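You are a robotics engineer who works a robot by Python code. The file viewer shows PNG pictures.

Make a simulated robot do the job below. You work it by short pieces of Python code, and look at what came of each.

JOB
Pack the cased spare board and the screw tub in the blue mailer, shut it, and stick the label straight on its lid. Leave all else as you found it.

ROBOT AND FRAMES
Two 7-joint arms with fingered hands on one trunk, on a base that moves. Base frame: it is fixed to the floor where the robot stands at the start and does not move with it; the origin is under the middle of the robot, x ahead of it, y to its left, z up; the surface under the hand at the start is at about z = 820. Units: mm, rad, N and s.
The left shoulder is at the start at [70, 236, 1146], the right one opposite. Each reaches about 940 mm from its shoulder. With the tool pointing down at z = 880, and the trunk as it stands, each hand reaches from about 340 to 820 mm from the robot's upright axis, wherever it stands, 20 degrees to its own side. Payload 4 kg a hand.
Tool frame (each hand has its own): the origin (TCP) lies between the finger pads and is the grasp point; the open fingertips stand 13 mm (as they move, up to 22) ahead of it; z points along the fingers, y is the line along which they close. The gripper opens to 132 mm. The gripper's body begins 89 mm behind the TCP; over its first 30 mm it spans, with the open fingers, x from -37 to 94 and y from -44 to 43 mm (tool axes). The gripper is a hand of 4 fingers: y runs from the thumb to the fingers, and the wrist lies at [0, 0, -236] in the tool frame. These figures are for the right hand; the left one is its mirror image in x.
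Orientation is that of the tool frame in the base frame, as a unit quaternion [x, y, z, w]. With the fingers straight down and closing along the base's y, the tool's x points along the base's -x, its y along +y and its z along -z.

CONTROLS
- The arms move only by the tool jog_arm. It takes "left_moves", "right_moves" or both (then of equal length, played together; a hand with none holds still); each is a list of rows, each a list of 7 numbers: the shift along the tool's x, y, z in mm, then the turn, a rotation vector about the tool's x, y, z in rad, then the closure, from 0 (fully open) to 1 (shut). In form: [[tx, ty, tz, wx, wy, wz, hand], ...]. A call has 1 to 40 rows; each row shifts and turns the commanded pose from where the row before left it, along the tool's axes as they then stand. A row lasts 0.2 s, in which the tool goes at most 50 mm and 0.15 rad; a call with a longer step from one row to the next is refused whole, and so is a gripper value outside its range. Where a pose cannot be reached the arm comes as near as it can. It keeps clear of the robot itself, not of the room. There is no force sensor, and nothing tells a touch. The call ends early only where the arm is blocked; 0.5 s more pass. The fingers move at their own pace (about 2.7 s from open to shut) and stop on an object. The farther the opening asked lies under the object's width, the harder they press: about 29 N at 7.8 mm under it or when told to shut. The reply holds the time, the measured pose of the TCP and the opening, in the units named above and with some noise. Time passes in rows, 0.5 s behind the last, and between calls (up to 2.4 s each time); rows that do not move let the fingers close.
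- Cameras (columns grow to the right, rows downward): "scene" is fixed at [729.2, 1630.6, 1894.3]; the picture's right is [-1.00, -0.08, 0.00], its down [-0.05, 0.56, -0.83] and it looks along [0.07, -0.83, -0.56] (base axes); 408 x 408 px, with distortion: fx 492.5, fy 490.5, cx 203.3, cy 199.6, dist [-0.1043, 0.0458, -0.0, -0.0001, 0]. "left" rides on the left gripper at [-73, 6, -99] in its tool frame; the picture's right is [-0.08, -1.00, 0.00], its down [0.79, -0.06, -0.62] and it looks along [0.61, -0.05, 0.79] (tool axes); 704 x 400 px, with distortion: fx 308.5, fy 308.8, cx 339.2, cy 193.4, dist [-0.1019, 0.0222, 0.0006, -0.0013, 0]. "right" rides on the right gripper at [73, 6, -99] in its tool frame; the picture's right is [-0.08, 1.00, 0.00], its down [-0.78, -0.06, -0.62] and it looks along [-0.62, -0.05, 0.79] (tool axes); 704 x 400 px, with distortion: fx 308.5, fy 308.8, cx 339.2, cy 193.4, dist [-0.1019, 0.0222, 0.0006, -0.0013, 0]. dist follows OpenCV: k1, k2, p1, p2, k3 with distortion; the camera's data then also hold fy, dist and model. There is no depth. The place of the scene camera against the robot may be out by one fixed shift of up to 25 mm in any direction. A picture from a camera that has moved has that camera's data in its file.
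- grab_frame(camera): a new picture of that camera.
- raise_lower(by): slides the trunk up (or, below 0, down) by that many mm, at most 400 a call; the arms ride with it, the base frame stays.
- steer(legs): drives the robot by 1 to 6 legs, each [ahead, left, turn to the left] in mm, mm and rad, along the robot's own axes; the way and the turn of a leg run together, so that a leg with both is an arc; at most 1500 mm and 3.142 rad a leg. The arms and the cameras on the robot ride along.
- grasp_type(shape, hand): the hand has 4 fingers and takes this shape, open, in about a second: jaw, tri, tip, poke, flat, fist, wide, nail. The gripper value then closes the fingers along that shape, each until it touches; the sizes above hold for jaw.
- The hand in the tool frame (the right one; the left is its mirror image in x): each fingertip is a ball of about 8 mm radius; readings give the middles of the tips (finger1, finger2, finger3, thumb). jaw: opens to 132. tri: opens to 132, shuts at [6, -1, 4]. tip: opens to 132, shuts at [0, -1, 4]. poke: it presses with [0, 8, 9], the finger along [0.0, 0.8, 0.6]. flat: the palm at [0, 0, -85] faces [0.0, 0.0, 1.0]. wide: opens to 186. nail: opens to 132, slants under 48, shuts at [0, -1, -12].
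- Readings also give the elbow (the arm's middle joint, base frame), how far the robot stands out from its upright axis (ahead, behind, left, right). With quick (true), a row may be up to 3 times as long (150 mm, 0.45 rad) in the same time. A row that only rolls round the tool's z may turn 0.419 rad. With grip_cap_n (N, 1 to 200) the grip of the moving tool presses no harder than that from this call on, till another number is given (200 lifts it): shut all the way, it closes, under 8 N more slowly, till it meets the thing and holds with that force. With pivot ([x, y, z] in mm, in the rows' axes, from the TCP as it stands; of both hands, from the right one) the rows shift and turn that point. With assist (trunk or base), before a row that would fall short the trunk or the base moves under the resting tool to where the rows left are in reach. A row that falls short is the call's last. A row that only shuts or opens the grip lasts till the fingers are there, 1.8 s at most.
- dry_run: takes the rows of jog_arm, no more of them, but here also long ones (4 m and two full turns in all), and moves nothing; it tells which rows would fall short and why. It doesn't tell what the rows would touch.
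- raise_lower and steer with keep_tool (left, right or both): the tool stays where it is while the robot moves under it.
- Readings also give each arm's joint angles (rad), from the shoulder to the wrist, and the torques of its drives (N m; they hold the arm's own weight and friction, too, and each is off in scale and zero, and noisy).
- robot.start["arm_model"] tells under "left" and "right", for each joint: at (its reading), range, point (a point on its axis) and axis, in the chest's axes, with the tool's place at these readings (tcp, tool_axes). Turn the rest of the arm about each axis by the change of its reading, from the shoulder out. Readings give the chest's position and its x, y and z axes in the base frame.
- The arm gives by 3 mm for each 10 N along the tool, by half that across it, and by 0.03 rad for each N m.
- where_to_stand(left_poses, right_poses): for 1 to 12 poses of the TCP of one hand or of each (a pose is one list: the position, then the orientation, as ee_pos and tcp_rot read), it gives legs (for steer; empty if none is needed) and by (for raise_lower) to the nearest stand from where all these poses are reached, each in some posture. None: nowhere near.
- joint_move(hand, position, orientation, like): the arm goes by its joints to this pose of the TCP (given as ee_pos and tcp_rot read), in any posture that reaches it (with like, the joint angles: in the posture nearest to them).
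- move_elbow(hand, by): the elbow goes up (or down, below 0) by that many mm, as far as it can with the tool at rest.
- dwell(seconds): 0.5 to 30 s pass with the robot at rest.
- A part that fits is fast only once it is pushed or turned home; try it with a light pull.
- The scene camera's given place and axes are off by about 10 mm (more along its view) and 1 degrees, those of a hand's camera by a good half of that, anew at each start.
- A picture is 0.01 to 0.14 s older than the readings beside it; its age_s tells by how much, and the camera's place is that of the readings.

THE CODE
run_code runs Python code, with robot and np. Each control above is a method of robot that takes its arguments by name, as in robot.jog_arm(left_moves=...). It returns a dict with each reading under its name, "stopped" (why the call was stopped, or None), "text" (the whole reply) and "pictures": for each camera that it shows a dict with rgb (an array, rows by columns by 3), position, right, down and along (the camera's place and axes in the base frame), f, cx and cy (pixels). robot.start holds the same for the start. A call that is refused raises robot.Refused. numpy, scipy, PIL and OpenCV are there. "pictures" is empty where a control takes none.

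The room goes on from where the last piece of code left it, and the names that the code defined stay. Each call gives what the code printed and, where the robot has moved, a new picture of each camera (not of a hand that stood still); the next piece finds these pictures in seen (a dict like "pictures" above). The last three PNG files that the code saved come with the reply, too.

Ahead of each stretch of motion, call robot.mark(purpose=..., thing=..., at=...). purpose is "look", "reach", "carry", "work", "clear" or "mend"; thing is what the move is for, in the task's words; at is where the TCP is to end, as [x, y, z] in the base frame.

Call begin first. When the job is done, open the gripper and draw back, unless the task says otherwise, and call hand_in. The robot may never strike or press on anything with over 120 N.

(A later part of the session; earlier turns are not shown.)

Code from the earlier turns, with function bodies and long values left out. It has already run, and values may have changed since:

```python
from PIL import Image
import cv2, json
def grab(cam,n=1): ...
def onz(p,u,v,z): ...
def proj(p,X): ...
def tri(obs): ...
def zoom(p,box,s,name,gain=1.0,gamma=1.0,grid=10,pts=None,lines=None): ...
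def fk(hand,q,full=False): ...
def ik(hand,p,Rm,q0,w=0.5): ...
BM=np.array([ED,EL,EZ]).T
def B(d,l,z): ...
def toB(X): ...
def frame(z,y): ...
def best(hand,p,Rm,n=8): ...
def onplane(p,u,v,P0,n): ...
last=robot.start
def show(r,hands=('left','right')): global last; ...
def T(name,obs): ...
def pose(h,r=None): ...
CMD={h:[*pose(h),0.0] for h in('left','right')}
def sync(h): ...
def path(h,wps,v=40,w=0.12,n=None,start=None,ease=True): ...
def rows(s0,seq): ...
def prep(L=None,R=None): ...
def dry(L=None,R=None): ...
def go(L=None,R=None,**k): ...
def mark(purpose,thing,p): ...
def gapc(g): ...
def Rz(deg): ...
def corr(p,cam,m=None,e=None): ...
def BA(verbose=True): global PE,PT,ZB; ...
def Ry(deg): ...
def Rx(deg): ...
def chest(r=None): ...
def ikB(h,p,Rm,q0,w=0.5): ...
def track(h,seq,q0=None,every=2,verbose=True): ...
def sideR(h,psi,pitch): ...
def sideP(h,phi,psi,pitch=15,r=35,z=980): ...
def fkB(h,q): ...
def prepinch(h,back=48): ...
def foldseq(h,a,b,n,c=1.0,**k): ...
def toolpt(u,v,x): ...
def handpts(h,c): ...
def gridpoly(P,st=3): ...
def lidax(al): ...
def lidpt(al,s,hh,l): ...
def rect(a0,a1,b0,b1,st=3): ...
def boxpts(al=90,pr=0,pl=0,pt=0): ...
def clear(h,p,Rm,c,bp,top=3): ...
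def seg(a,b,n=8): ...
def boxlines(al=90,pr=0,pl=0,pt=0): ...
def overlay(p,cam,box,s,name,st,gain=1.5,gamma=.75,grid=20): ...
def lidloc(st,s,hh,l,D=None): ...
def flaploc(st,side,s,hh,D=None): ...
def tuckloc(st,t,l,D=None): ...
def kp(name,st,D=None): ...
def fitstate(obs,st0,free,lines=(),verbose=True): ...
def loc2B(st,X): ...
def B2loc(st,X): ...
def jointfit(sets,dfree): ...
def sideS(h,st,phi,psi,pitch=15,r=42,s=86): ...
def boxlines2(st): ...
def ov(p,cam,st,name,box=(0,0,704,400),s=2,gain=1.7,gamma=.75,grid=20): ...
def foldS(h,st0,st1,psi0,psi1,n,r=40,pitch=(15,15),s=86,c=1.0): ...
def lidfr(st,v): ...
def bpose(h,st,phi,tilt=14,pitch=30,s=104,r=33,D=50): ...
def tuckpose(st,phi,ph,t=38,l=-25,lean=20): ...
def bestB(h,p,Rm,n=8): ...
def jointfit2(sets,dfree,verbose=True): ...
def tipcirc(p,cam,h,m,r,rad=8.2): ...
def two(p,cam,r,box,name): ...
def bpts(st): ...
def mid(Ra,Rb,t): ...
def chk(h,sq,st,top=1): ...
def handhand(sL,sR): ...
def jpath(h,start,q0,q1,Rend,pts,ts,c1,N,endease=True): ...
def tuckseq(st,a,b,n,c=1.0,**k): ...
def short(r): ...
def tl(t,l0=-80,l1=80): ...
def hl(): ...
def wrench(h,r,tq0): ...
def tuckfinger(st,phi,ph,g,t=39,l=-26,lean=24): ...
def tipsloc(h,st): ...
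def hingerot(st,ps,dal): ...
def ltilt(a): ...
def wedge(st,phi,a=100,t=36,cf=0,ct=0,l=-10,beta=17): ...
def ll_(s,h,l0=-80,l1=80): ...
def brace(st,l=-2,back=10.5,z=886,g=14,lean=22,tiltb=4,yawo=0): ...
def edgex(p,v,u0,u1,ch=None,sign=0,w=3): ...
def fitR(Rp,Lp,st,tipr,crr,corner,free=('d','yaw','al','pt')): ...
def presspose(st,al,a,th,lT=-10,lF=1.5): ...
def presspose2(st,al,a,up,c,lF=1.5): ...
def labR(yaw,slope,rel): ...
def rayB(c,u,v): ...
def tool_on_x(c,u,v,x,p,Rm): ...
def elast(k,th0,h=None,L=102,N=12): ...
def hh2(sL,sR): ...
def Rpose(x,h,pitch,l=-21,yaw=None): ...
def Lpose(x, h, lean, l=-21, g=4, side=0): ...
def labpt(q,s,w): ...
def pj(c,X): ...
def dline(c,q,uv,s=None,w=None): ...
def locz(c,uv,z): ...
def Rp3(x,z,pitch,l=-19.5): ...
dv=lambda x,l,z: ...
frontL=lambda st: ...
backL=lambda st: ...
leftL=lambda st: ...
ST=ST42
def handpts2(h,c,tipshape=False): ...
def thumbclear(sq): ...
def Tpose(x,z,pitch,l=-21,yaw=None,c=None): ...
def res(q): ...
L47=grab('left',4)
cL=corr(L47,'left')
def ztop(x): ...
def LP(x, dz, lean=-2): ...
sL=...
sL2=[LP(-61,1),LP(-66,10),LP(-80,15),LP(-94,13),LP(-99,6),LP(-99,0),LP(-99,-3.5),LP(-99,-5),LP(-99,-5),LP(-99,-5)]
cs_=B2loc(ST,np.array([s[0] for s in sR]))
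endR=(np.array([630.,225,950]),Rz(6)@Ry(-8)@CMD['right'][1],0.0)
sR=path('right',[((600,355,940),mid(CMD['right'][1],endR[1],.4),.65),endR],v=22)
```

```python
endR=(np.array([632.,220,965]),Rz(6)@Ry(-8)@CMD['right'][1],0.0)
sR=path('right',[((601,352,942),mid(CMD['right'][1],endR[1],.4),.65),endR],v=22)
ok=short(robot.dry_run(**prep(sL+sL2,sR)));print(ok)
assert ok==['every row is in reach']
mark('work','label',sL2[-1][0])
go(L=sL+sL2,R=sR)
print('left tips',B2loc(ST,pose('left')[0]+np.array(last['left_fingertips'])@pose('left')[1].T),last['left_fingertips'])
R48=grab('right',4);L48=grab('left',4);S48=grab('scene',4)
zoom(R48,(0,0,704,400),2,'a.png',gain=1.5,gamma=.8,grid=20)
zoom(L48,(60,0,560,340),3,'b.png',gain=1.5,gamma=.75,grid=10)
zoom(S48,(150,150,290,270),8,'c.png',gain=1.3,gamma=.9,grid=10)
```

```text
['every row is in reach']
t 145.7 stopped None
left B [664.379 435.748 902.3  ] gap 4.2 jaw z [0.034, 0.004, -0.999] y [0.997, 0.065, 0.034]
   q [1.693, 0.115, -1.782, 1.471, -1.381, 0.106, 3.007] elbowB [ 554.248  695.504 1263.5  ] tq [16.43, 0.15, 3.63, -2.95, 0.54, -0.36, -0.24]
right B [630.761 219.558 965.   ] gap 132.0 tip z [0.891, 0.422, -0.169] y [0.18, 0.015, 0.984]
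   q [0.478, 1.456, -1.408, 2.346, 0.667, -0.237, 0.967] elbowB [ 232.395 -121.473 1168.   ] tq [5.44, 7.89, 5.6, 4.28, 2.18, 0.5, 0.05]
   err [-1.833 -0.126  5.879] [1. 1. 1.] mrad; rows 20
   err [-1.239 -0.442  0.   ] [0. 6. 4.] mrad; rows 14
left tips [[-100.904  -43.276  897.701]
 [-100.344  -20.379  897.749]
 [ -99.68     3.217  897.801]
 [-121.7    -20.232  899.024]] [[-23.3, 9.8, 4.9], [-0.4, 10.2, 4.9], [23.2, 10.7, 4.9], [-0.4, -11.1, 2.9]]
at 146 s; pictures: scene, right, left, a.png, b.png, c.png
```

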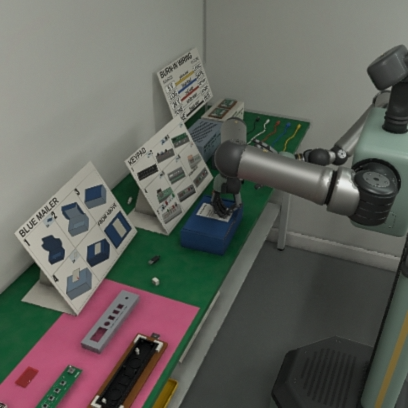

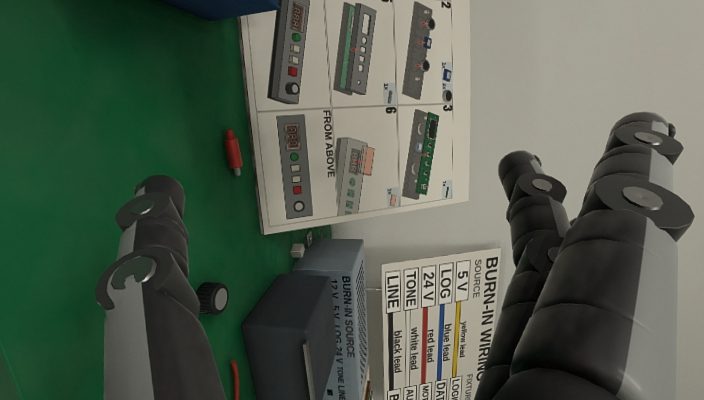

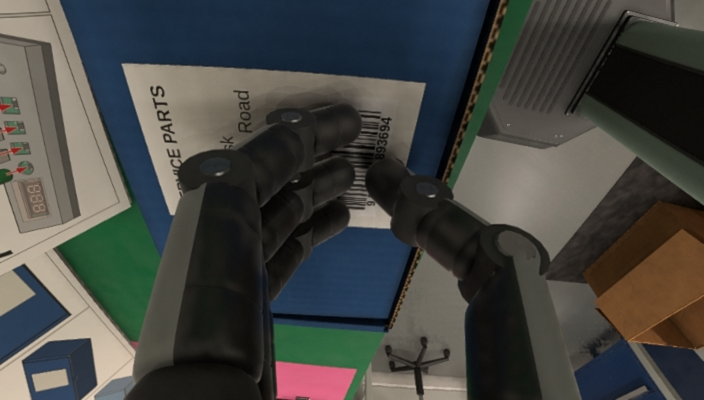

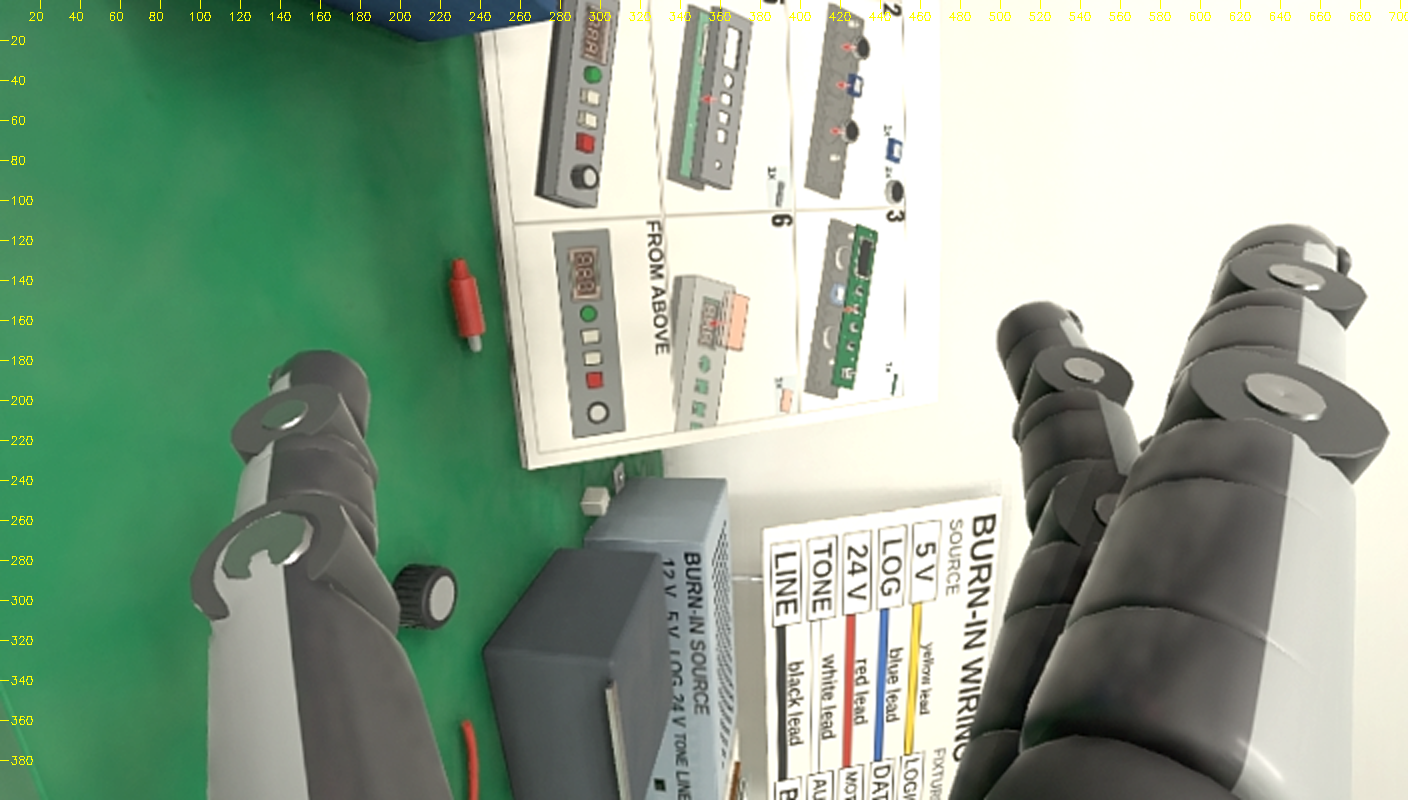

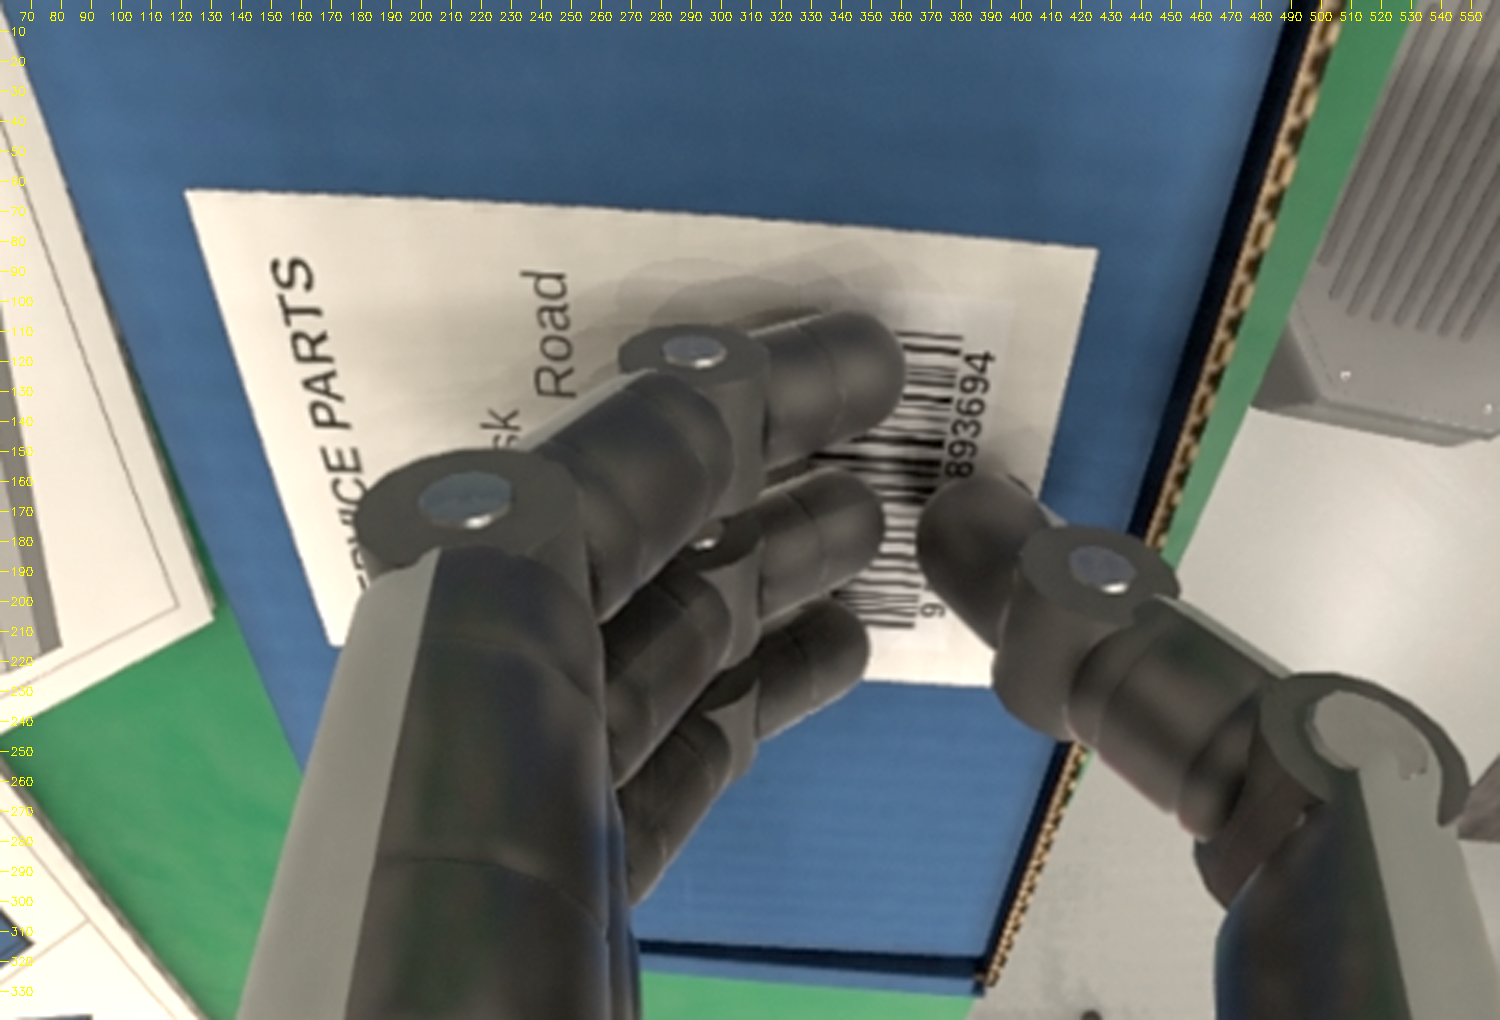

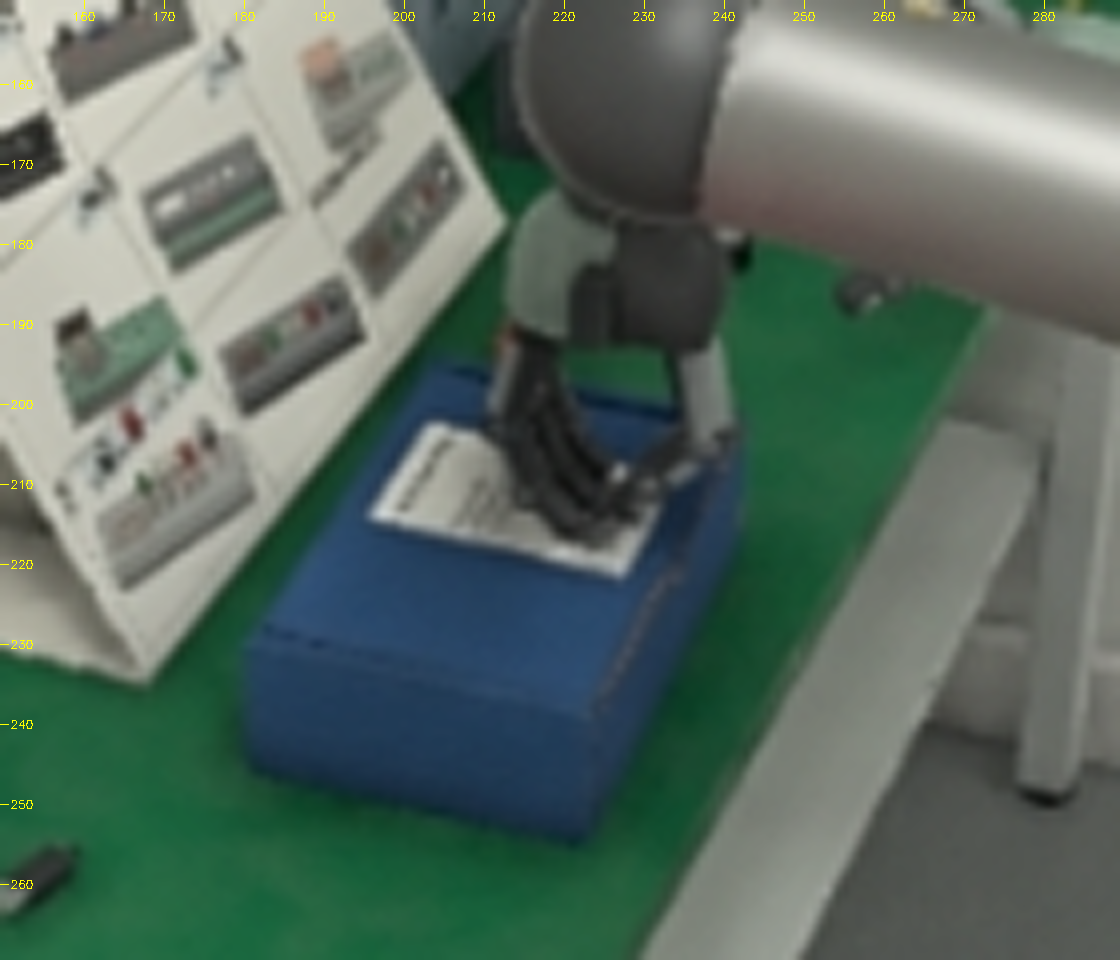

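```python
pL,RL,cL_=CMD['left']
endL=(np.array([680.,425,1050]),Rz(3.7)@Ry(-6)@frame([0,0,-1],[1,0,0]),0.0)
sL=[(pL+[0,0,5],RL,cL_),(pL+[0,0,16],RL,cL_)]
sL+=path('left',[endL],start=sL[-1],n=12)
chk('left',sL,ST);hh2(sL,[CMD['right']])
ok=short(robot.dry_run(**prep(sL,None)));print(ok)
assert ok==['every row is in reach']
mark('clear','label',endL[0])
go(L=sL)
L49=grab('left',6);S49=grab('scene',8)
zoom(L49,(0,0,704,400),2,'a.png',gain=1.4,gamma=.8,grid=20)
zoom(L49,(220,0,480,260),5,'b.png',gain=1.4,gamma=.75,grid=10)
zoom(S49,(150,150,290,270),8,'c.png',gain=1.3,gamma=.9,grid=10)
```

```text
left 0:-1 lid-tip2 1:10 lid-tip2 2:15 lid-tip1 3:26 lid-tip0 4:40 walls-ttip 5:51 walls-ttip 6:63 walls-ttip 7:75 walls-ttip 8:88 walls-ttip 9:100 walls-ttip 10:113 walls-ttip 11:126 walls-ttip 12:136 walls-ttip 13:141 walls-ttip
hand-hand ['93 cam-tip0', '90 cam-tip0', '89 cam-tip0', '88 cam-tip0', '87 cam-tip0', '89 cam-tip0', '91 cam-spare', '92 cam-spare', '93 cam-spare', '97 cam-spare', '101 cam-spare', '107 cam-spare', '112 cam-spare', '115 cam-spare']
['every row is in reach']
t 149.0 stopped None
left B [ 678.201  423.572 1049.9  ] gap 57.1 jaw z [0.101, 0.014, -0.995] y [0.993, 0.064, 0.102]
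   q [2.004, 0.075, -1.758, 1.456, -1.464, 0.342, 3.018] elbowB [ 523.39   684.667 1366.6  ] tq [21.86, 3.54, 6.68, -4.37, -0.27, 0.09, -0.14]
   err [-1.799 -1.428 -0.1  ] [7. 3. 1.] mrad; rows 14
at 150 s; pictures: scene, left, a.png, b.png, c.png
```

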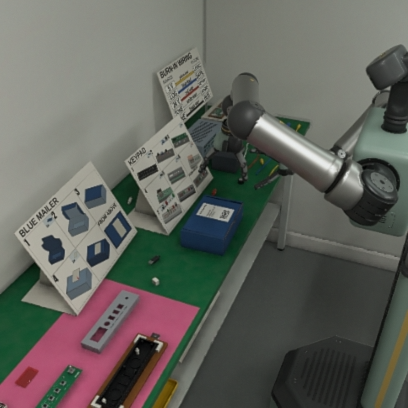

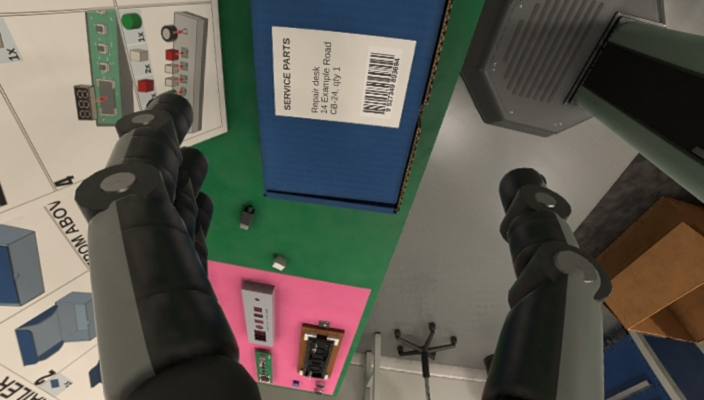

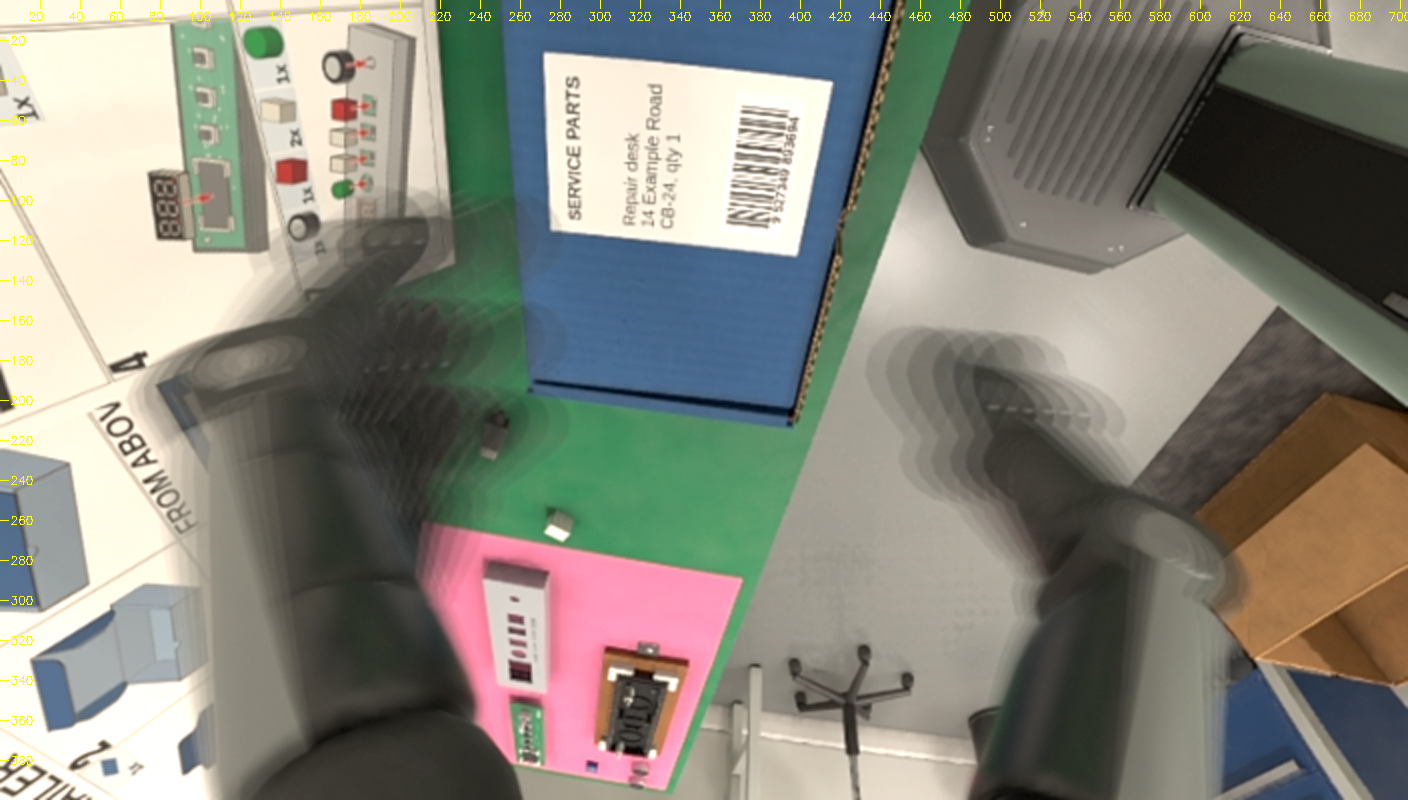

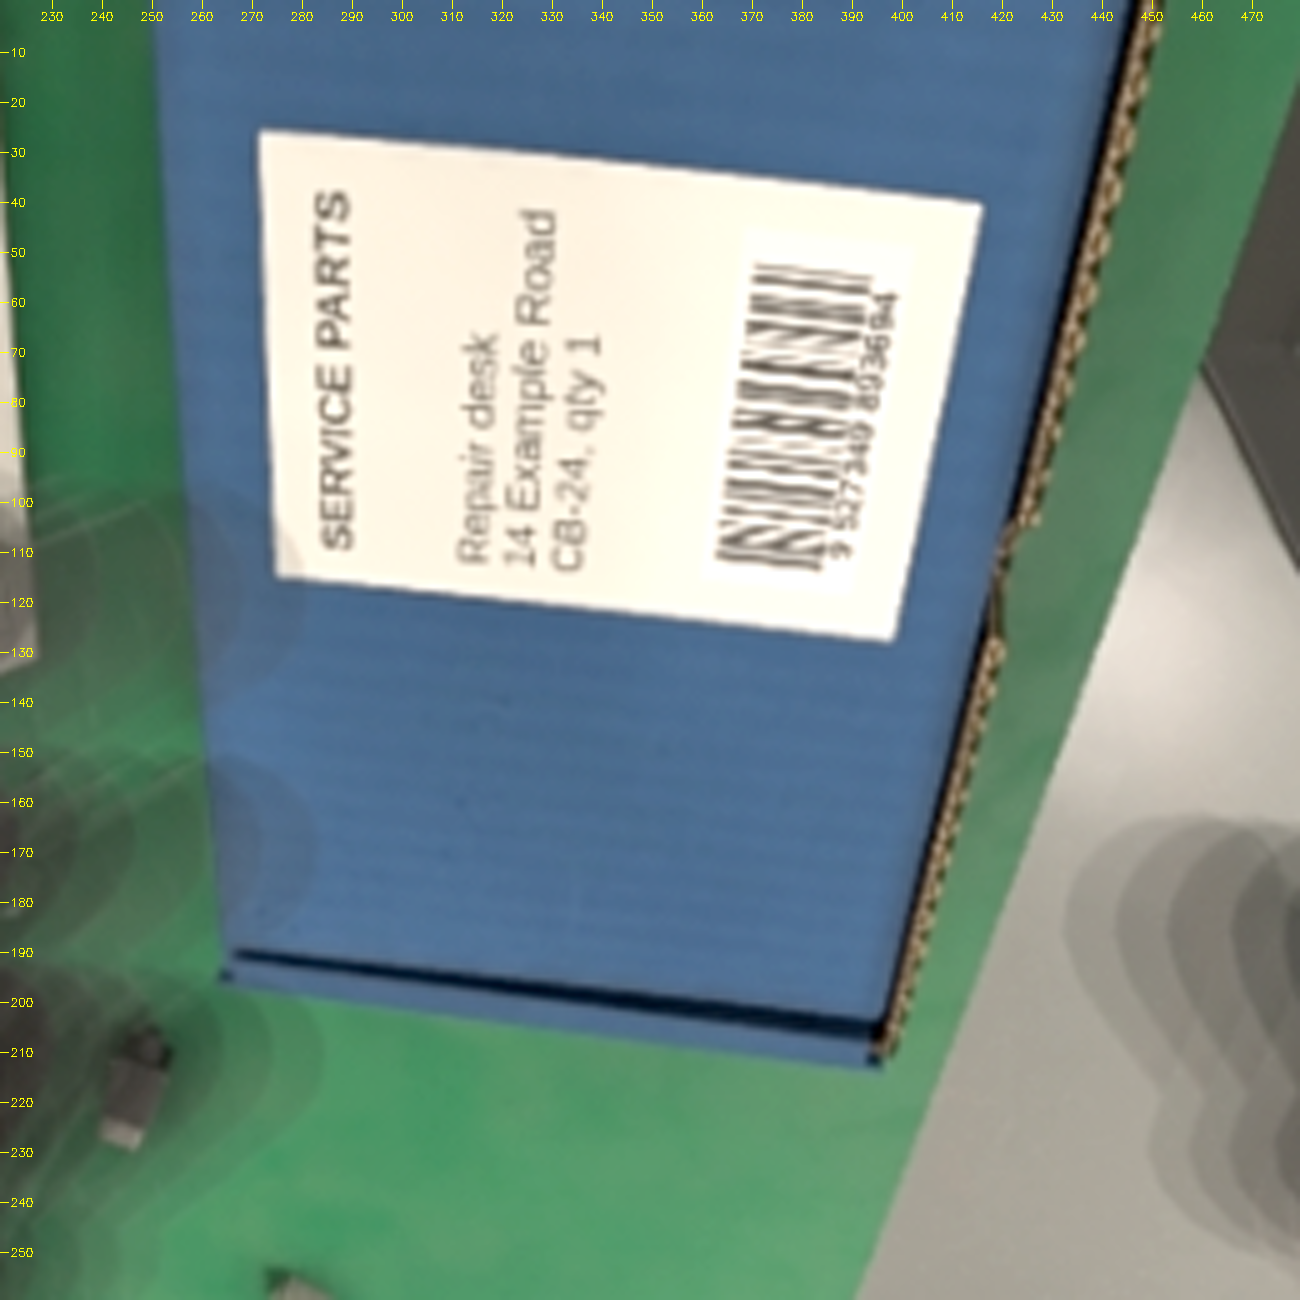

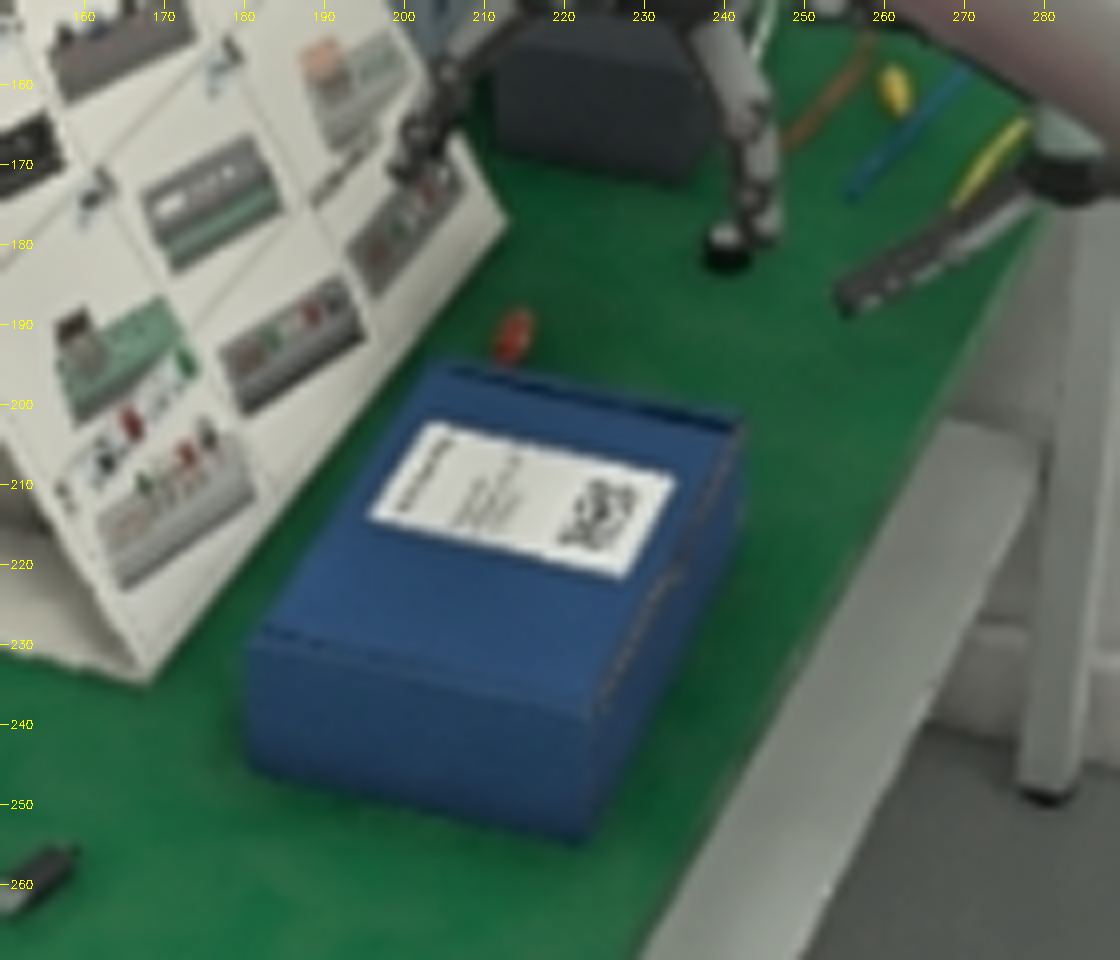

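```python
L50=grab('left',6);S50=grab('scene',8);cL=corr(L50,'left')
from scipy.ndimage import map_coordinates
img=L50['rgbf']
def edgepts(a,b,ch,n=25,w=4):
    a=np.array(a,float);b=np.array(b,float);t=(b-a)/np.linalg.norm(b-a);nn=np.array([-t[1],t[0]]);o=[]
    for s in np.linspace(.08,.92,n):
        c0=a+(b-a)*s;k=np.linspace(-w,w,8*w+1);P_=c0+k[:,None]*nn
        v=map_coordinates(ch,[P_[:,1],P_[:,0]],order=1);g=np.abs(np.gradient(v));g=np.maximum(g-.4*g.max(),0);o.append(c0+nn*(g@k)/g.sum())
    return np.array(o)
def onlid(uv): return B2loc(ST,toB(onplane(cL,*uv,B(*loc2B(ST,[0,0,891.5])),BM@Rz(ST['yaw'])@np.array([-np.sin(np.radians(.9)),0,np.cos(np.radians(.9))]))))
cn=[(271.3,25.5),(416.5,40.3),(398.3,128.3),(274.8,115)]
print('label corners',np.array([onlid(c) for c in cn]).round(1))
def ang(P_,ax):
    X=np.array([onlid(u) for u in P_]);m=np.polyfit(X[:,ax],X[:,1-ax],1);r=X[:,1-ax]-np.polyval(m,X[:,ax])
    return round(np.degrees(np.arctan(m[0]))*(1 if ax==0 else -1),2),round(float(np.abs(r).max()),2),round(float(X[:,1-ax].mean()),1)
red=img[...,0];bg=img[...,2]-img[...,1]
for nm,a,b,ch,ax in[('label right',cn[0],cn[1],red,0),('label left',cn[3],cn[2],red,0),('label far',cn[0],cn[3],red,1),('label near',cn[1],cn[2],red,1),('box back',(250.5,2),(264,190),bg,1),('box left',(266,197),(394,214),bg,0)]:
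    print(nm,'angle, straightness, place',ang(edgepts(a,b,ch),ax))
a0=robot.start['pictures']['scene']['rgb']
Image.fromarray(np.hstack([cv2.resize(a0,None,fx=2,fy=2,interpolation=cv2.INTER_CUBIC),cv2.resize(S50['rgb'],None,fx=2,fy=2,interpolation=cv2.INTER_CUBIC)])).save('a.png')
zoom(L50,(0,0,704,400),2,'b.png',gain=1.3,gamma=.85,grid=0)
r=robot.grab_frame(camera='right');print({k:r[k] for k in r if 'gap' in k})
```

```text
label corners [[ -15.9  -59.4  891.3]
 [-130.   -58.9  889.5]
 [-129.3   17.3  889.5]
 [ -15.2   17.2  891.3]]
label right angle, straightness, place (np.float64(-0.33), 0.15, -59.1)
label left angle, straightness, place (np.float64(0.1), 0.2, 16.7)
label far angle, straightness, place (np.float64(-0.56), 0.16, -15.6)
label near angle, straightness, place (np.float64(-0.53), 0.13, -129.3)
box back angle, straightness, place (np.float64(-0.59), 0.22, 1.1)
box left angle, straightness, place (np.float64(-1.17), 0.15, 119.1)
{}
at 150 s; pictures: a.png, b.png
```

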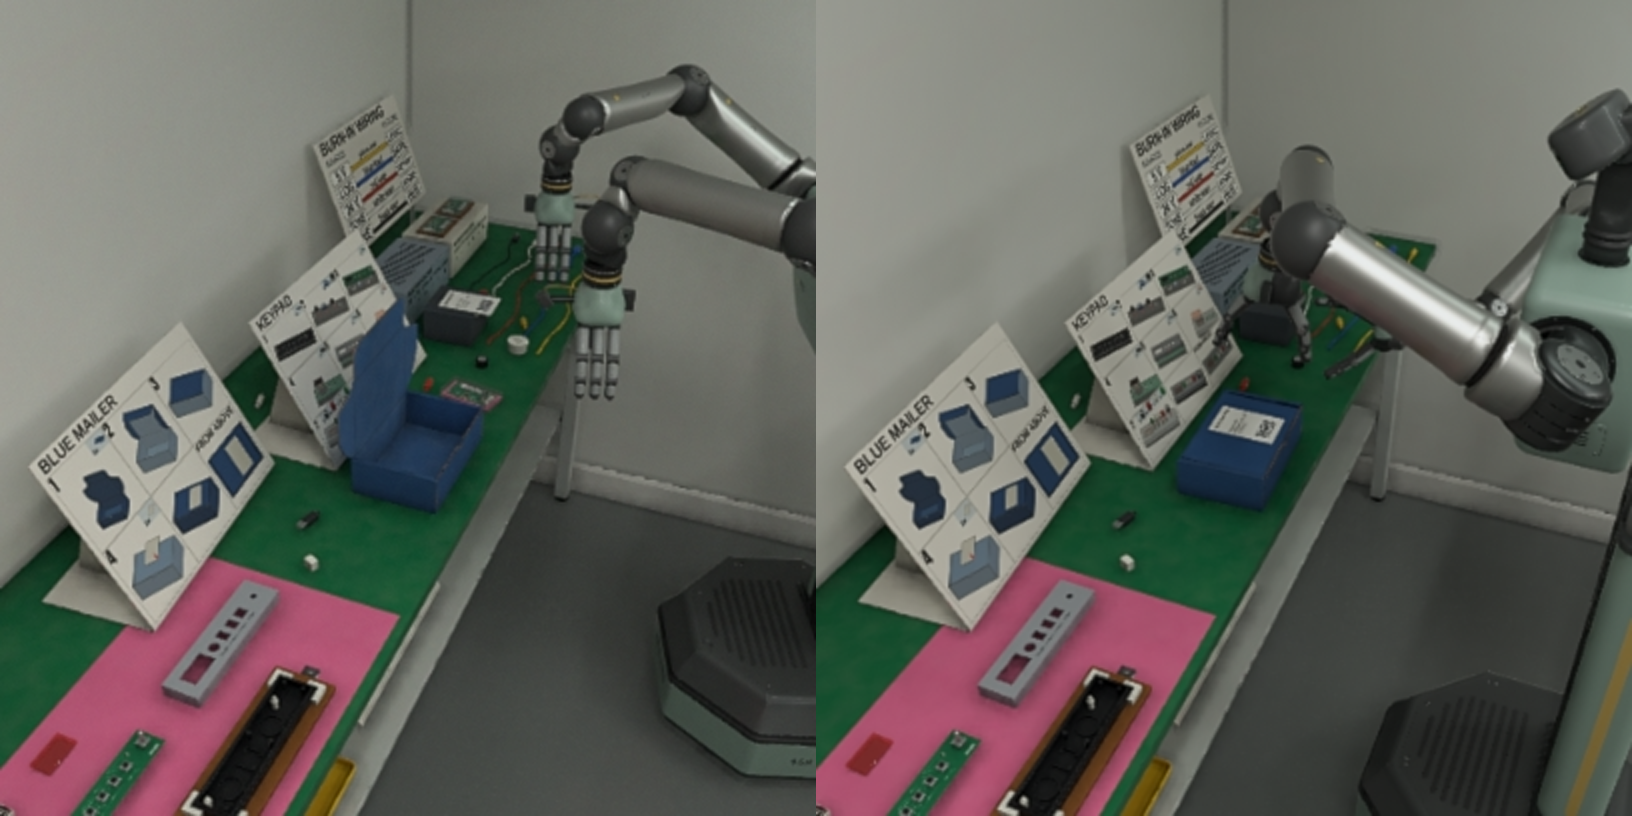

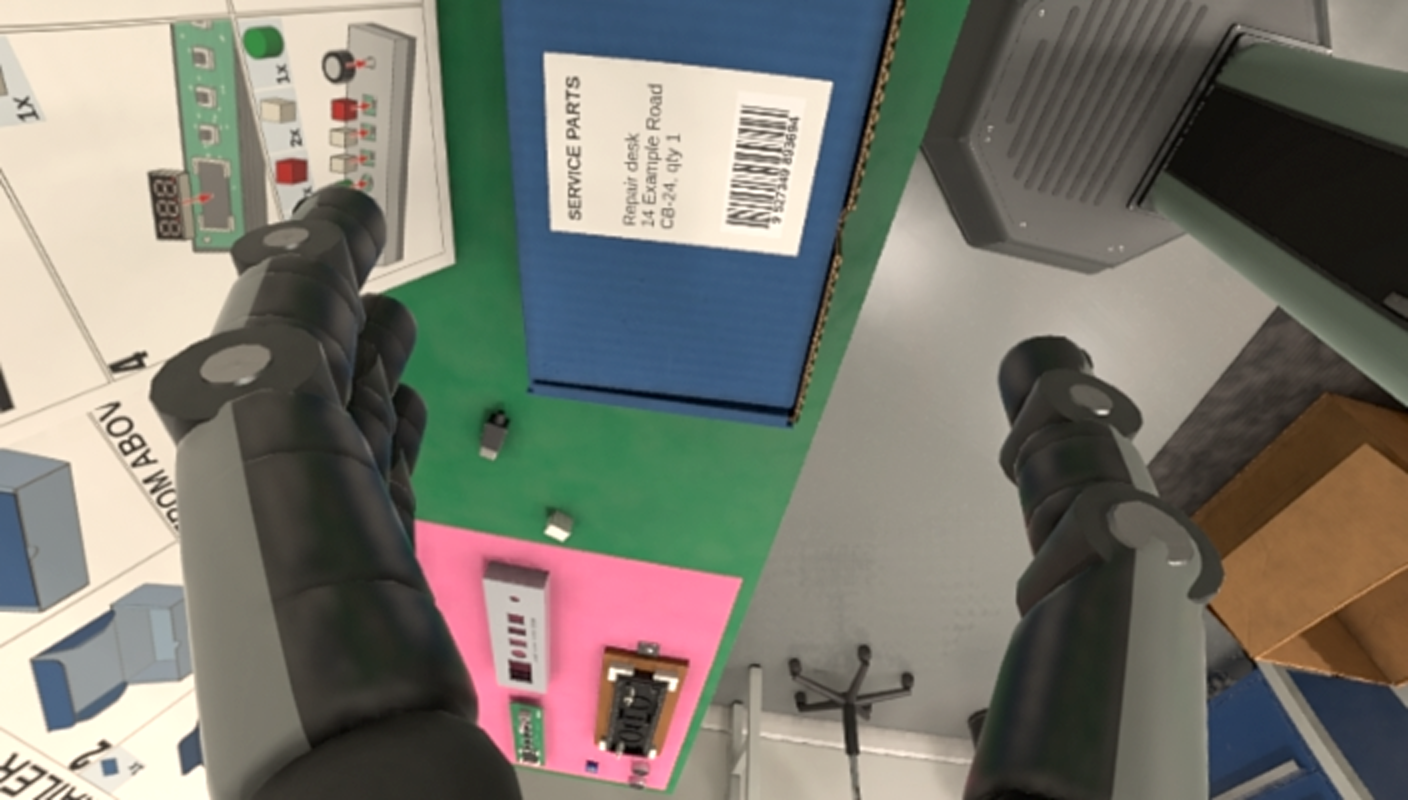

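Request:
hand_in()

```text
Handed in.
```

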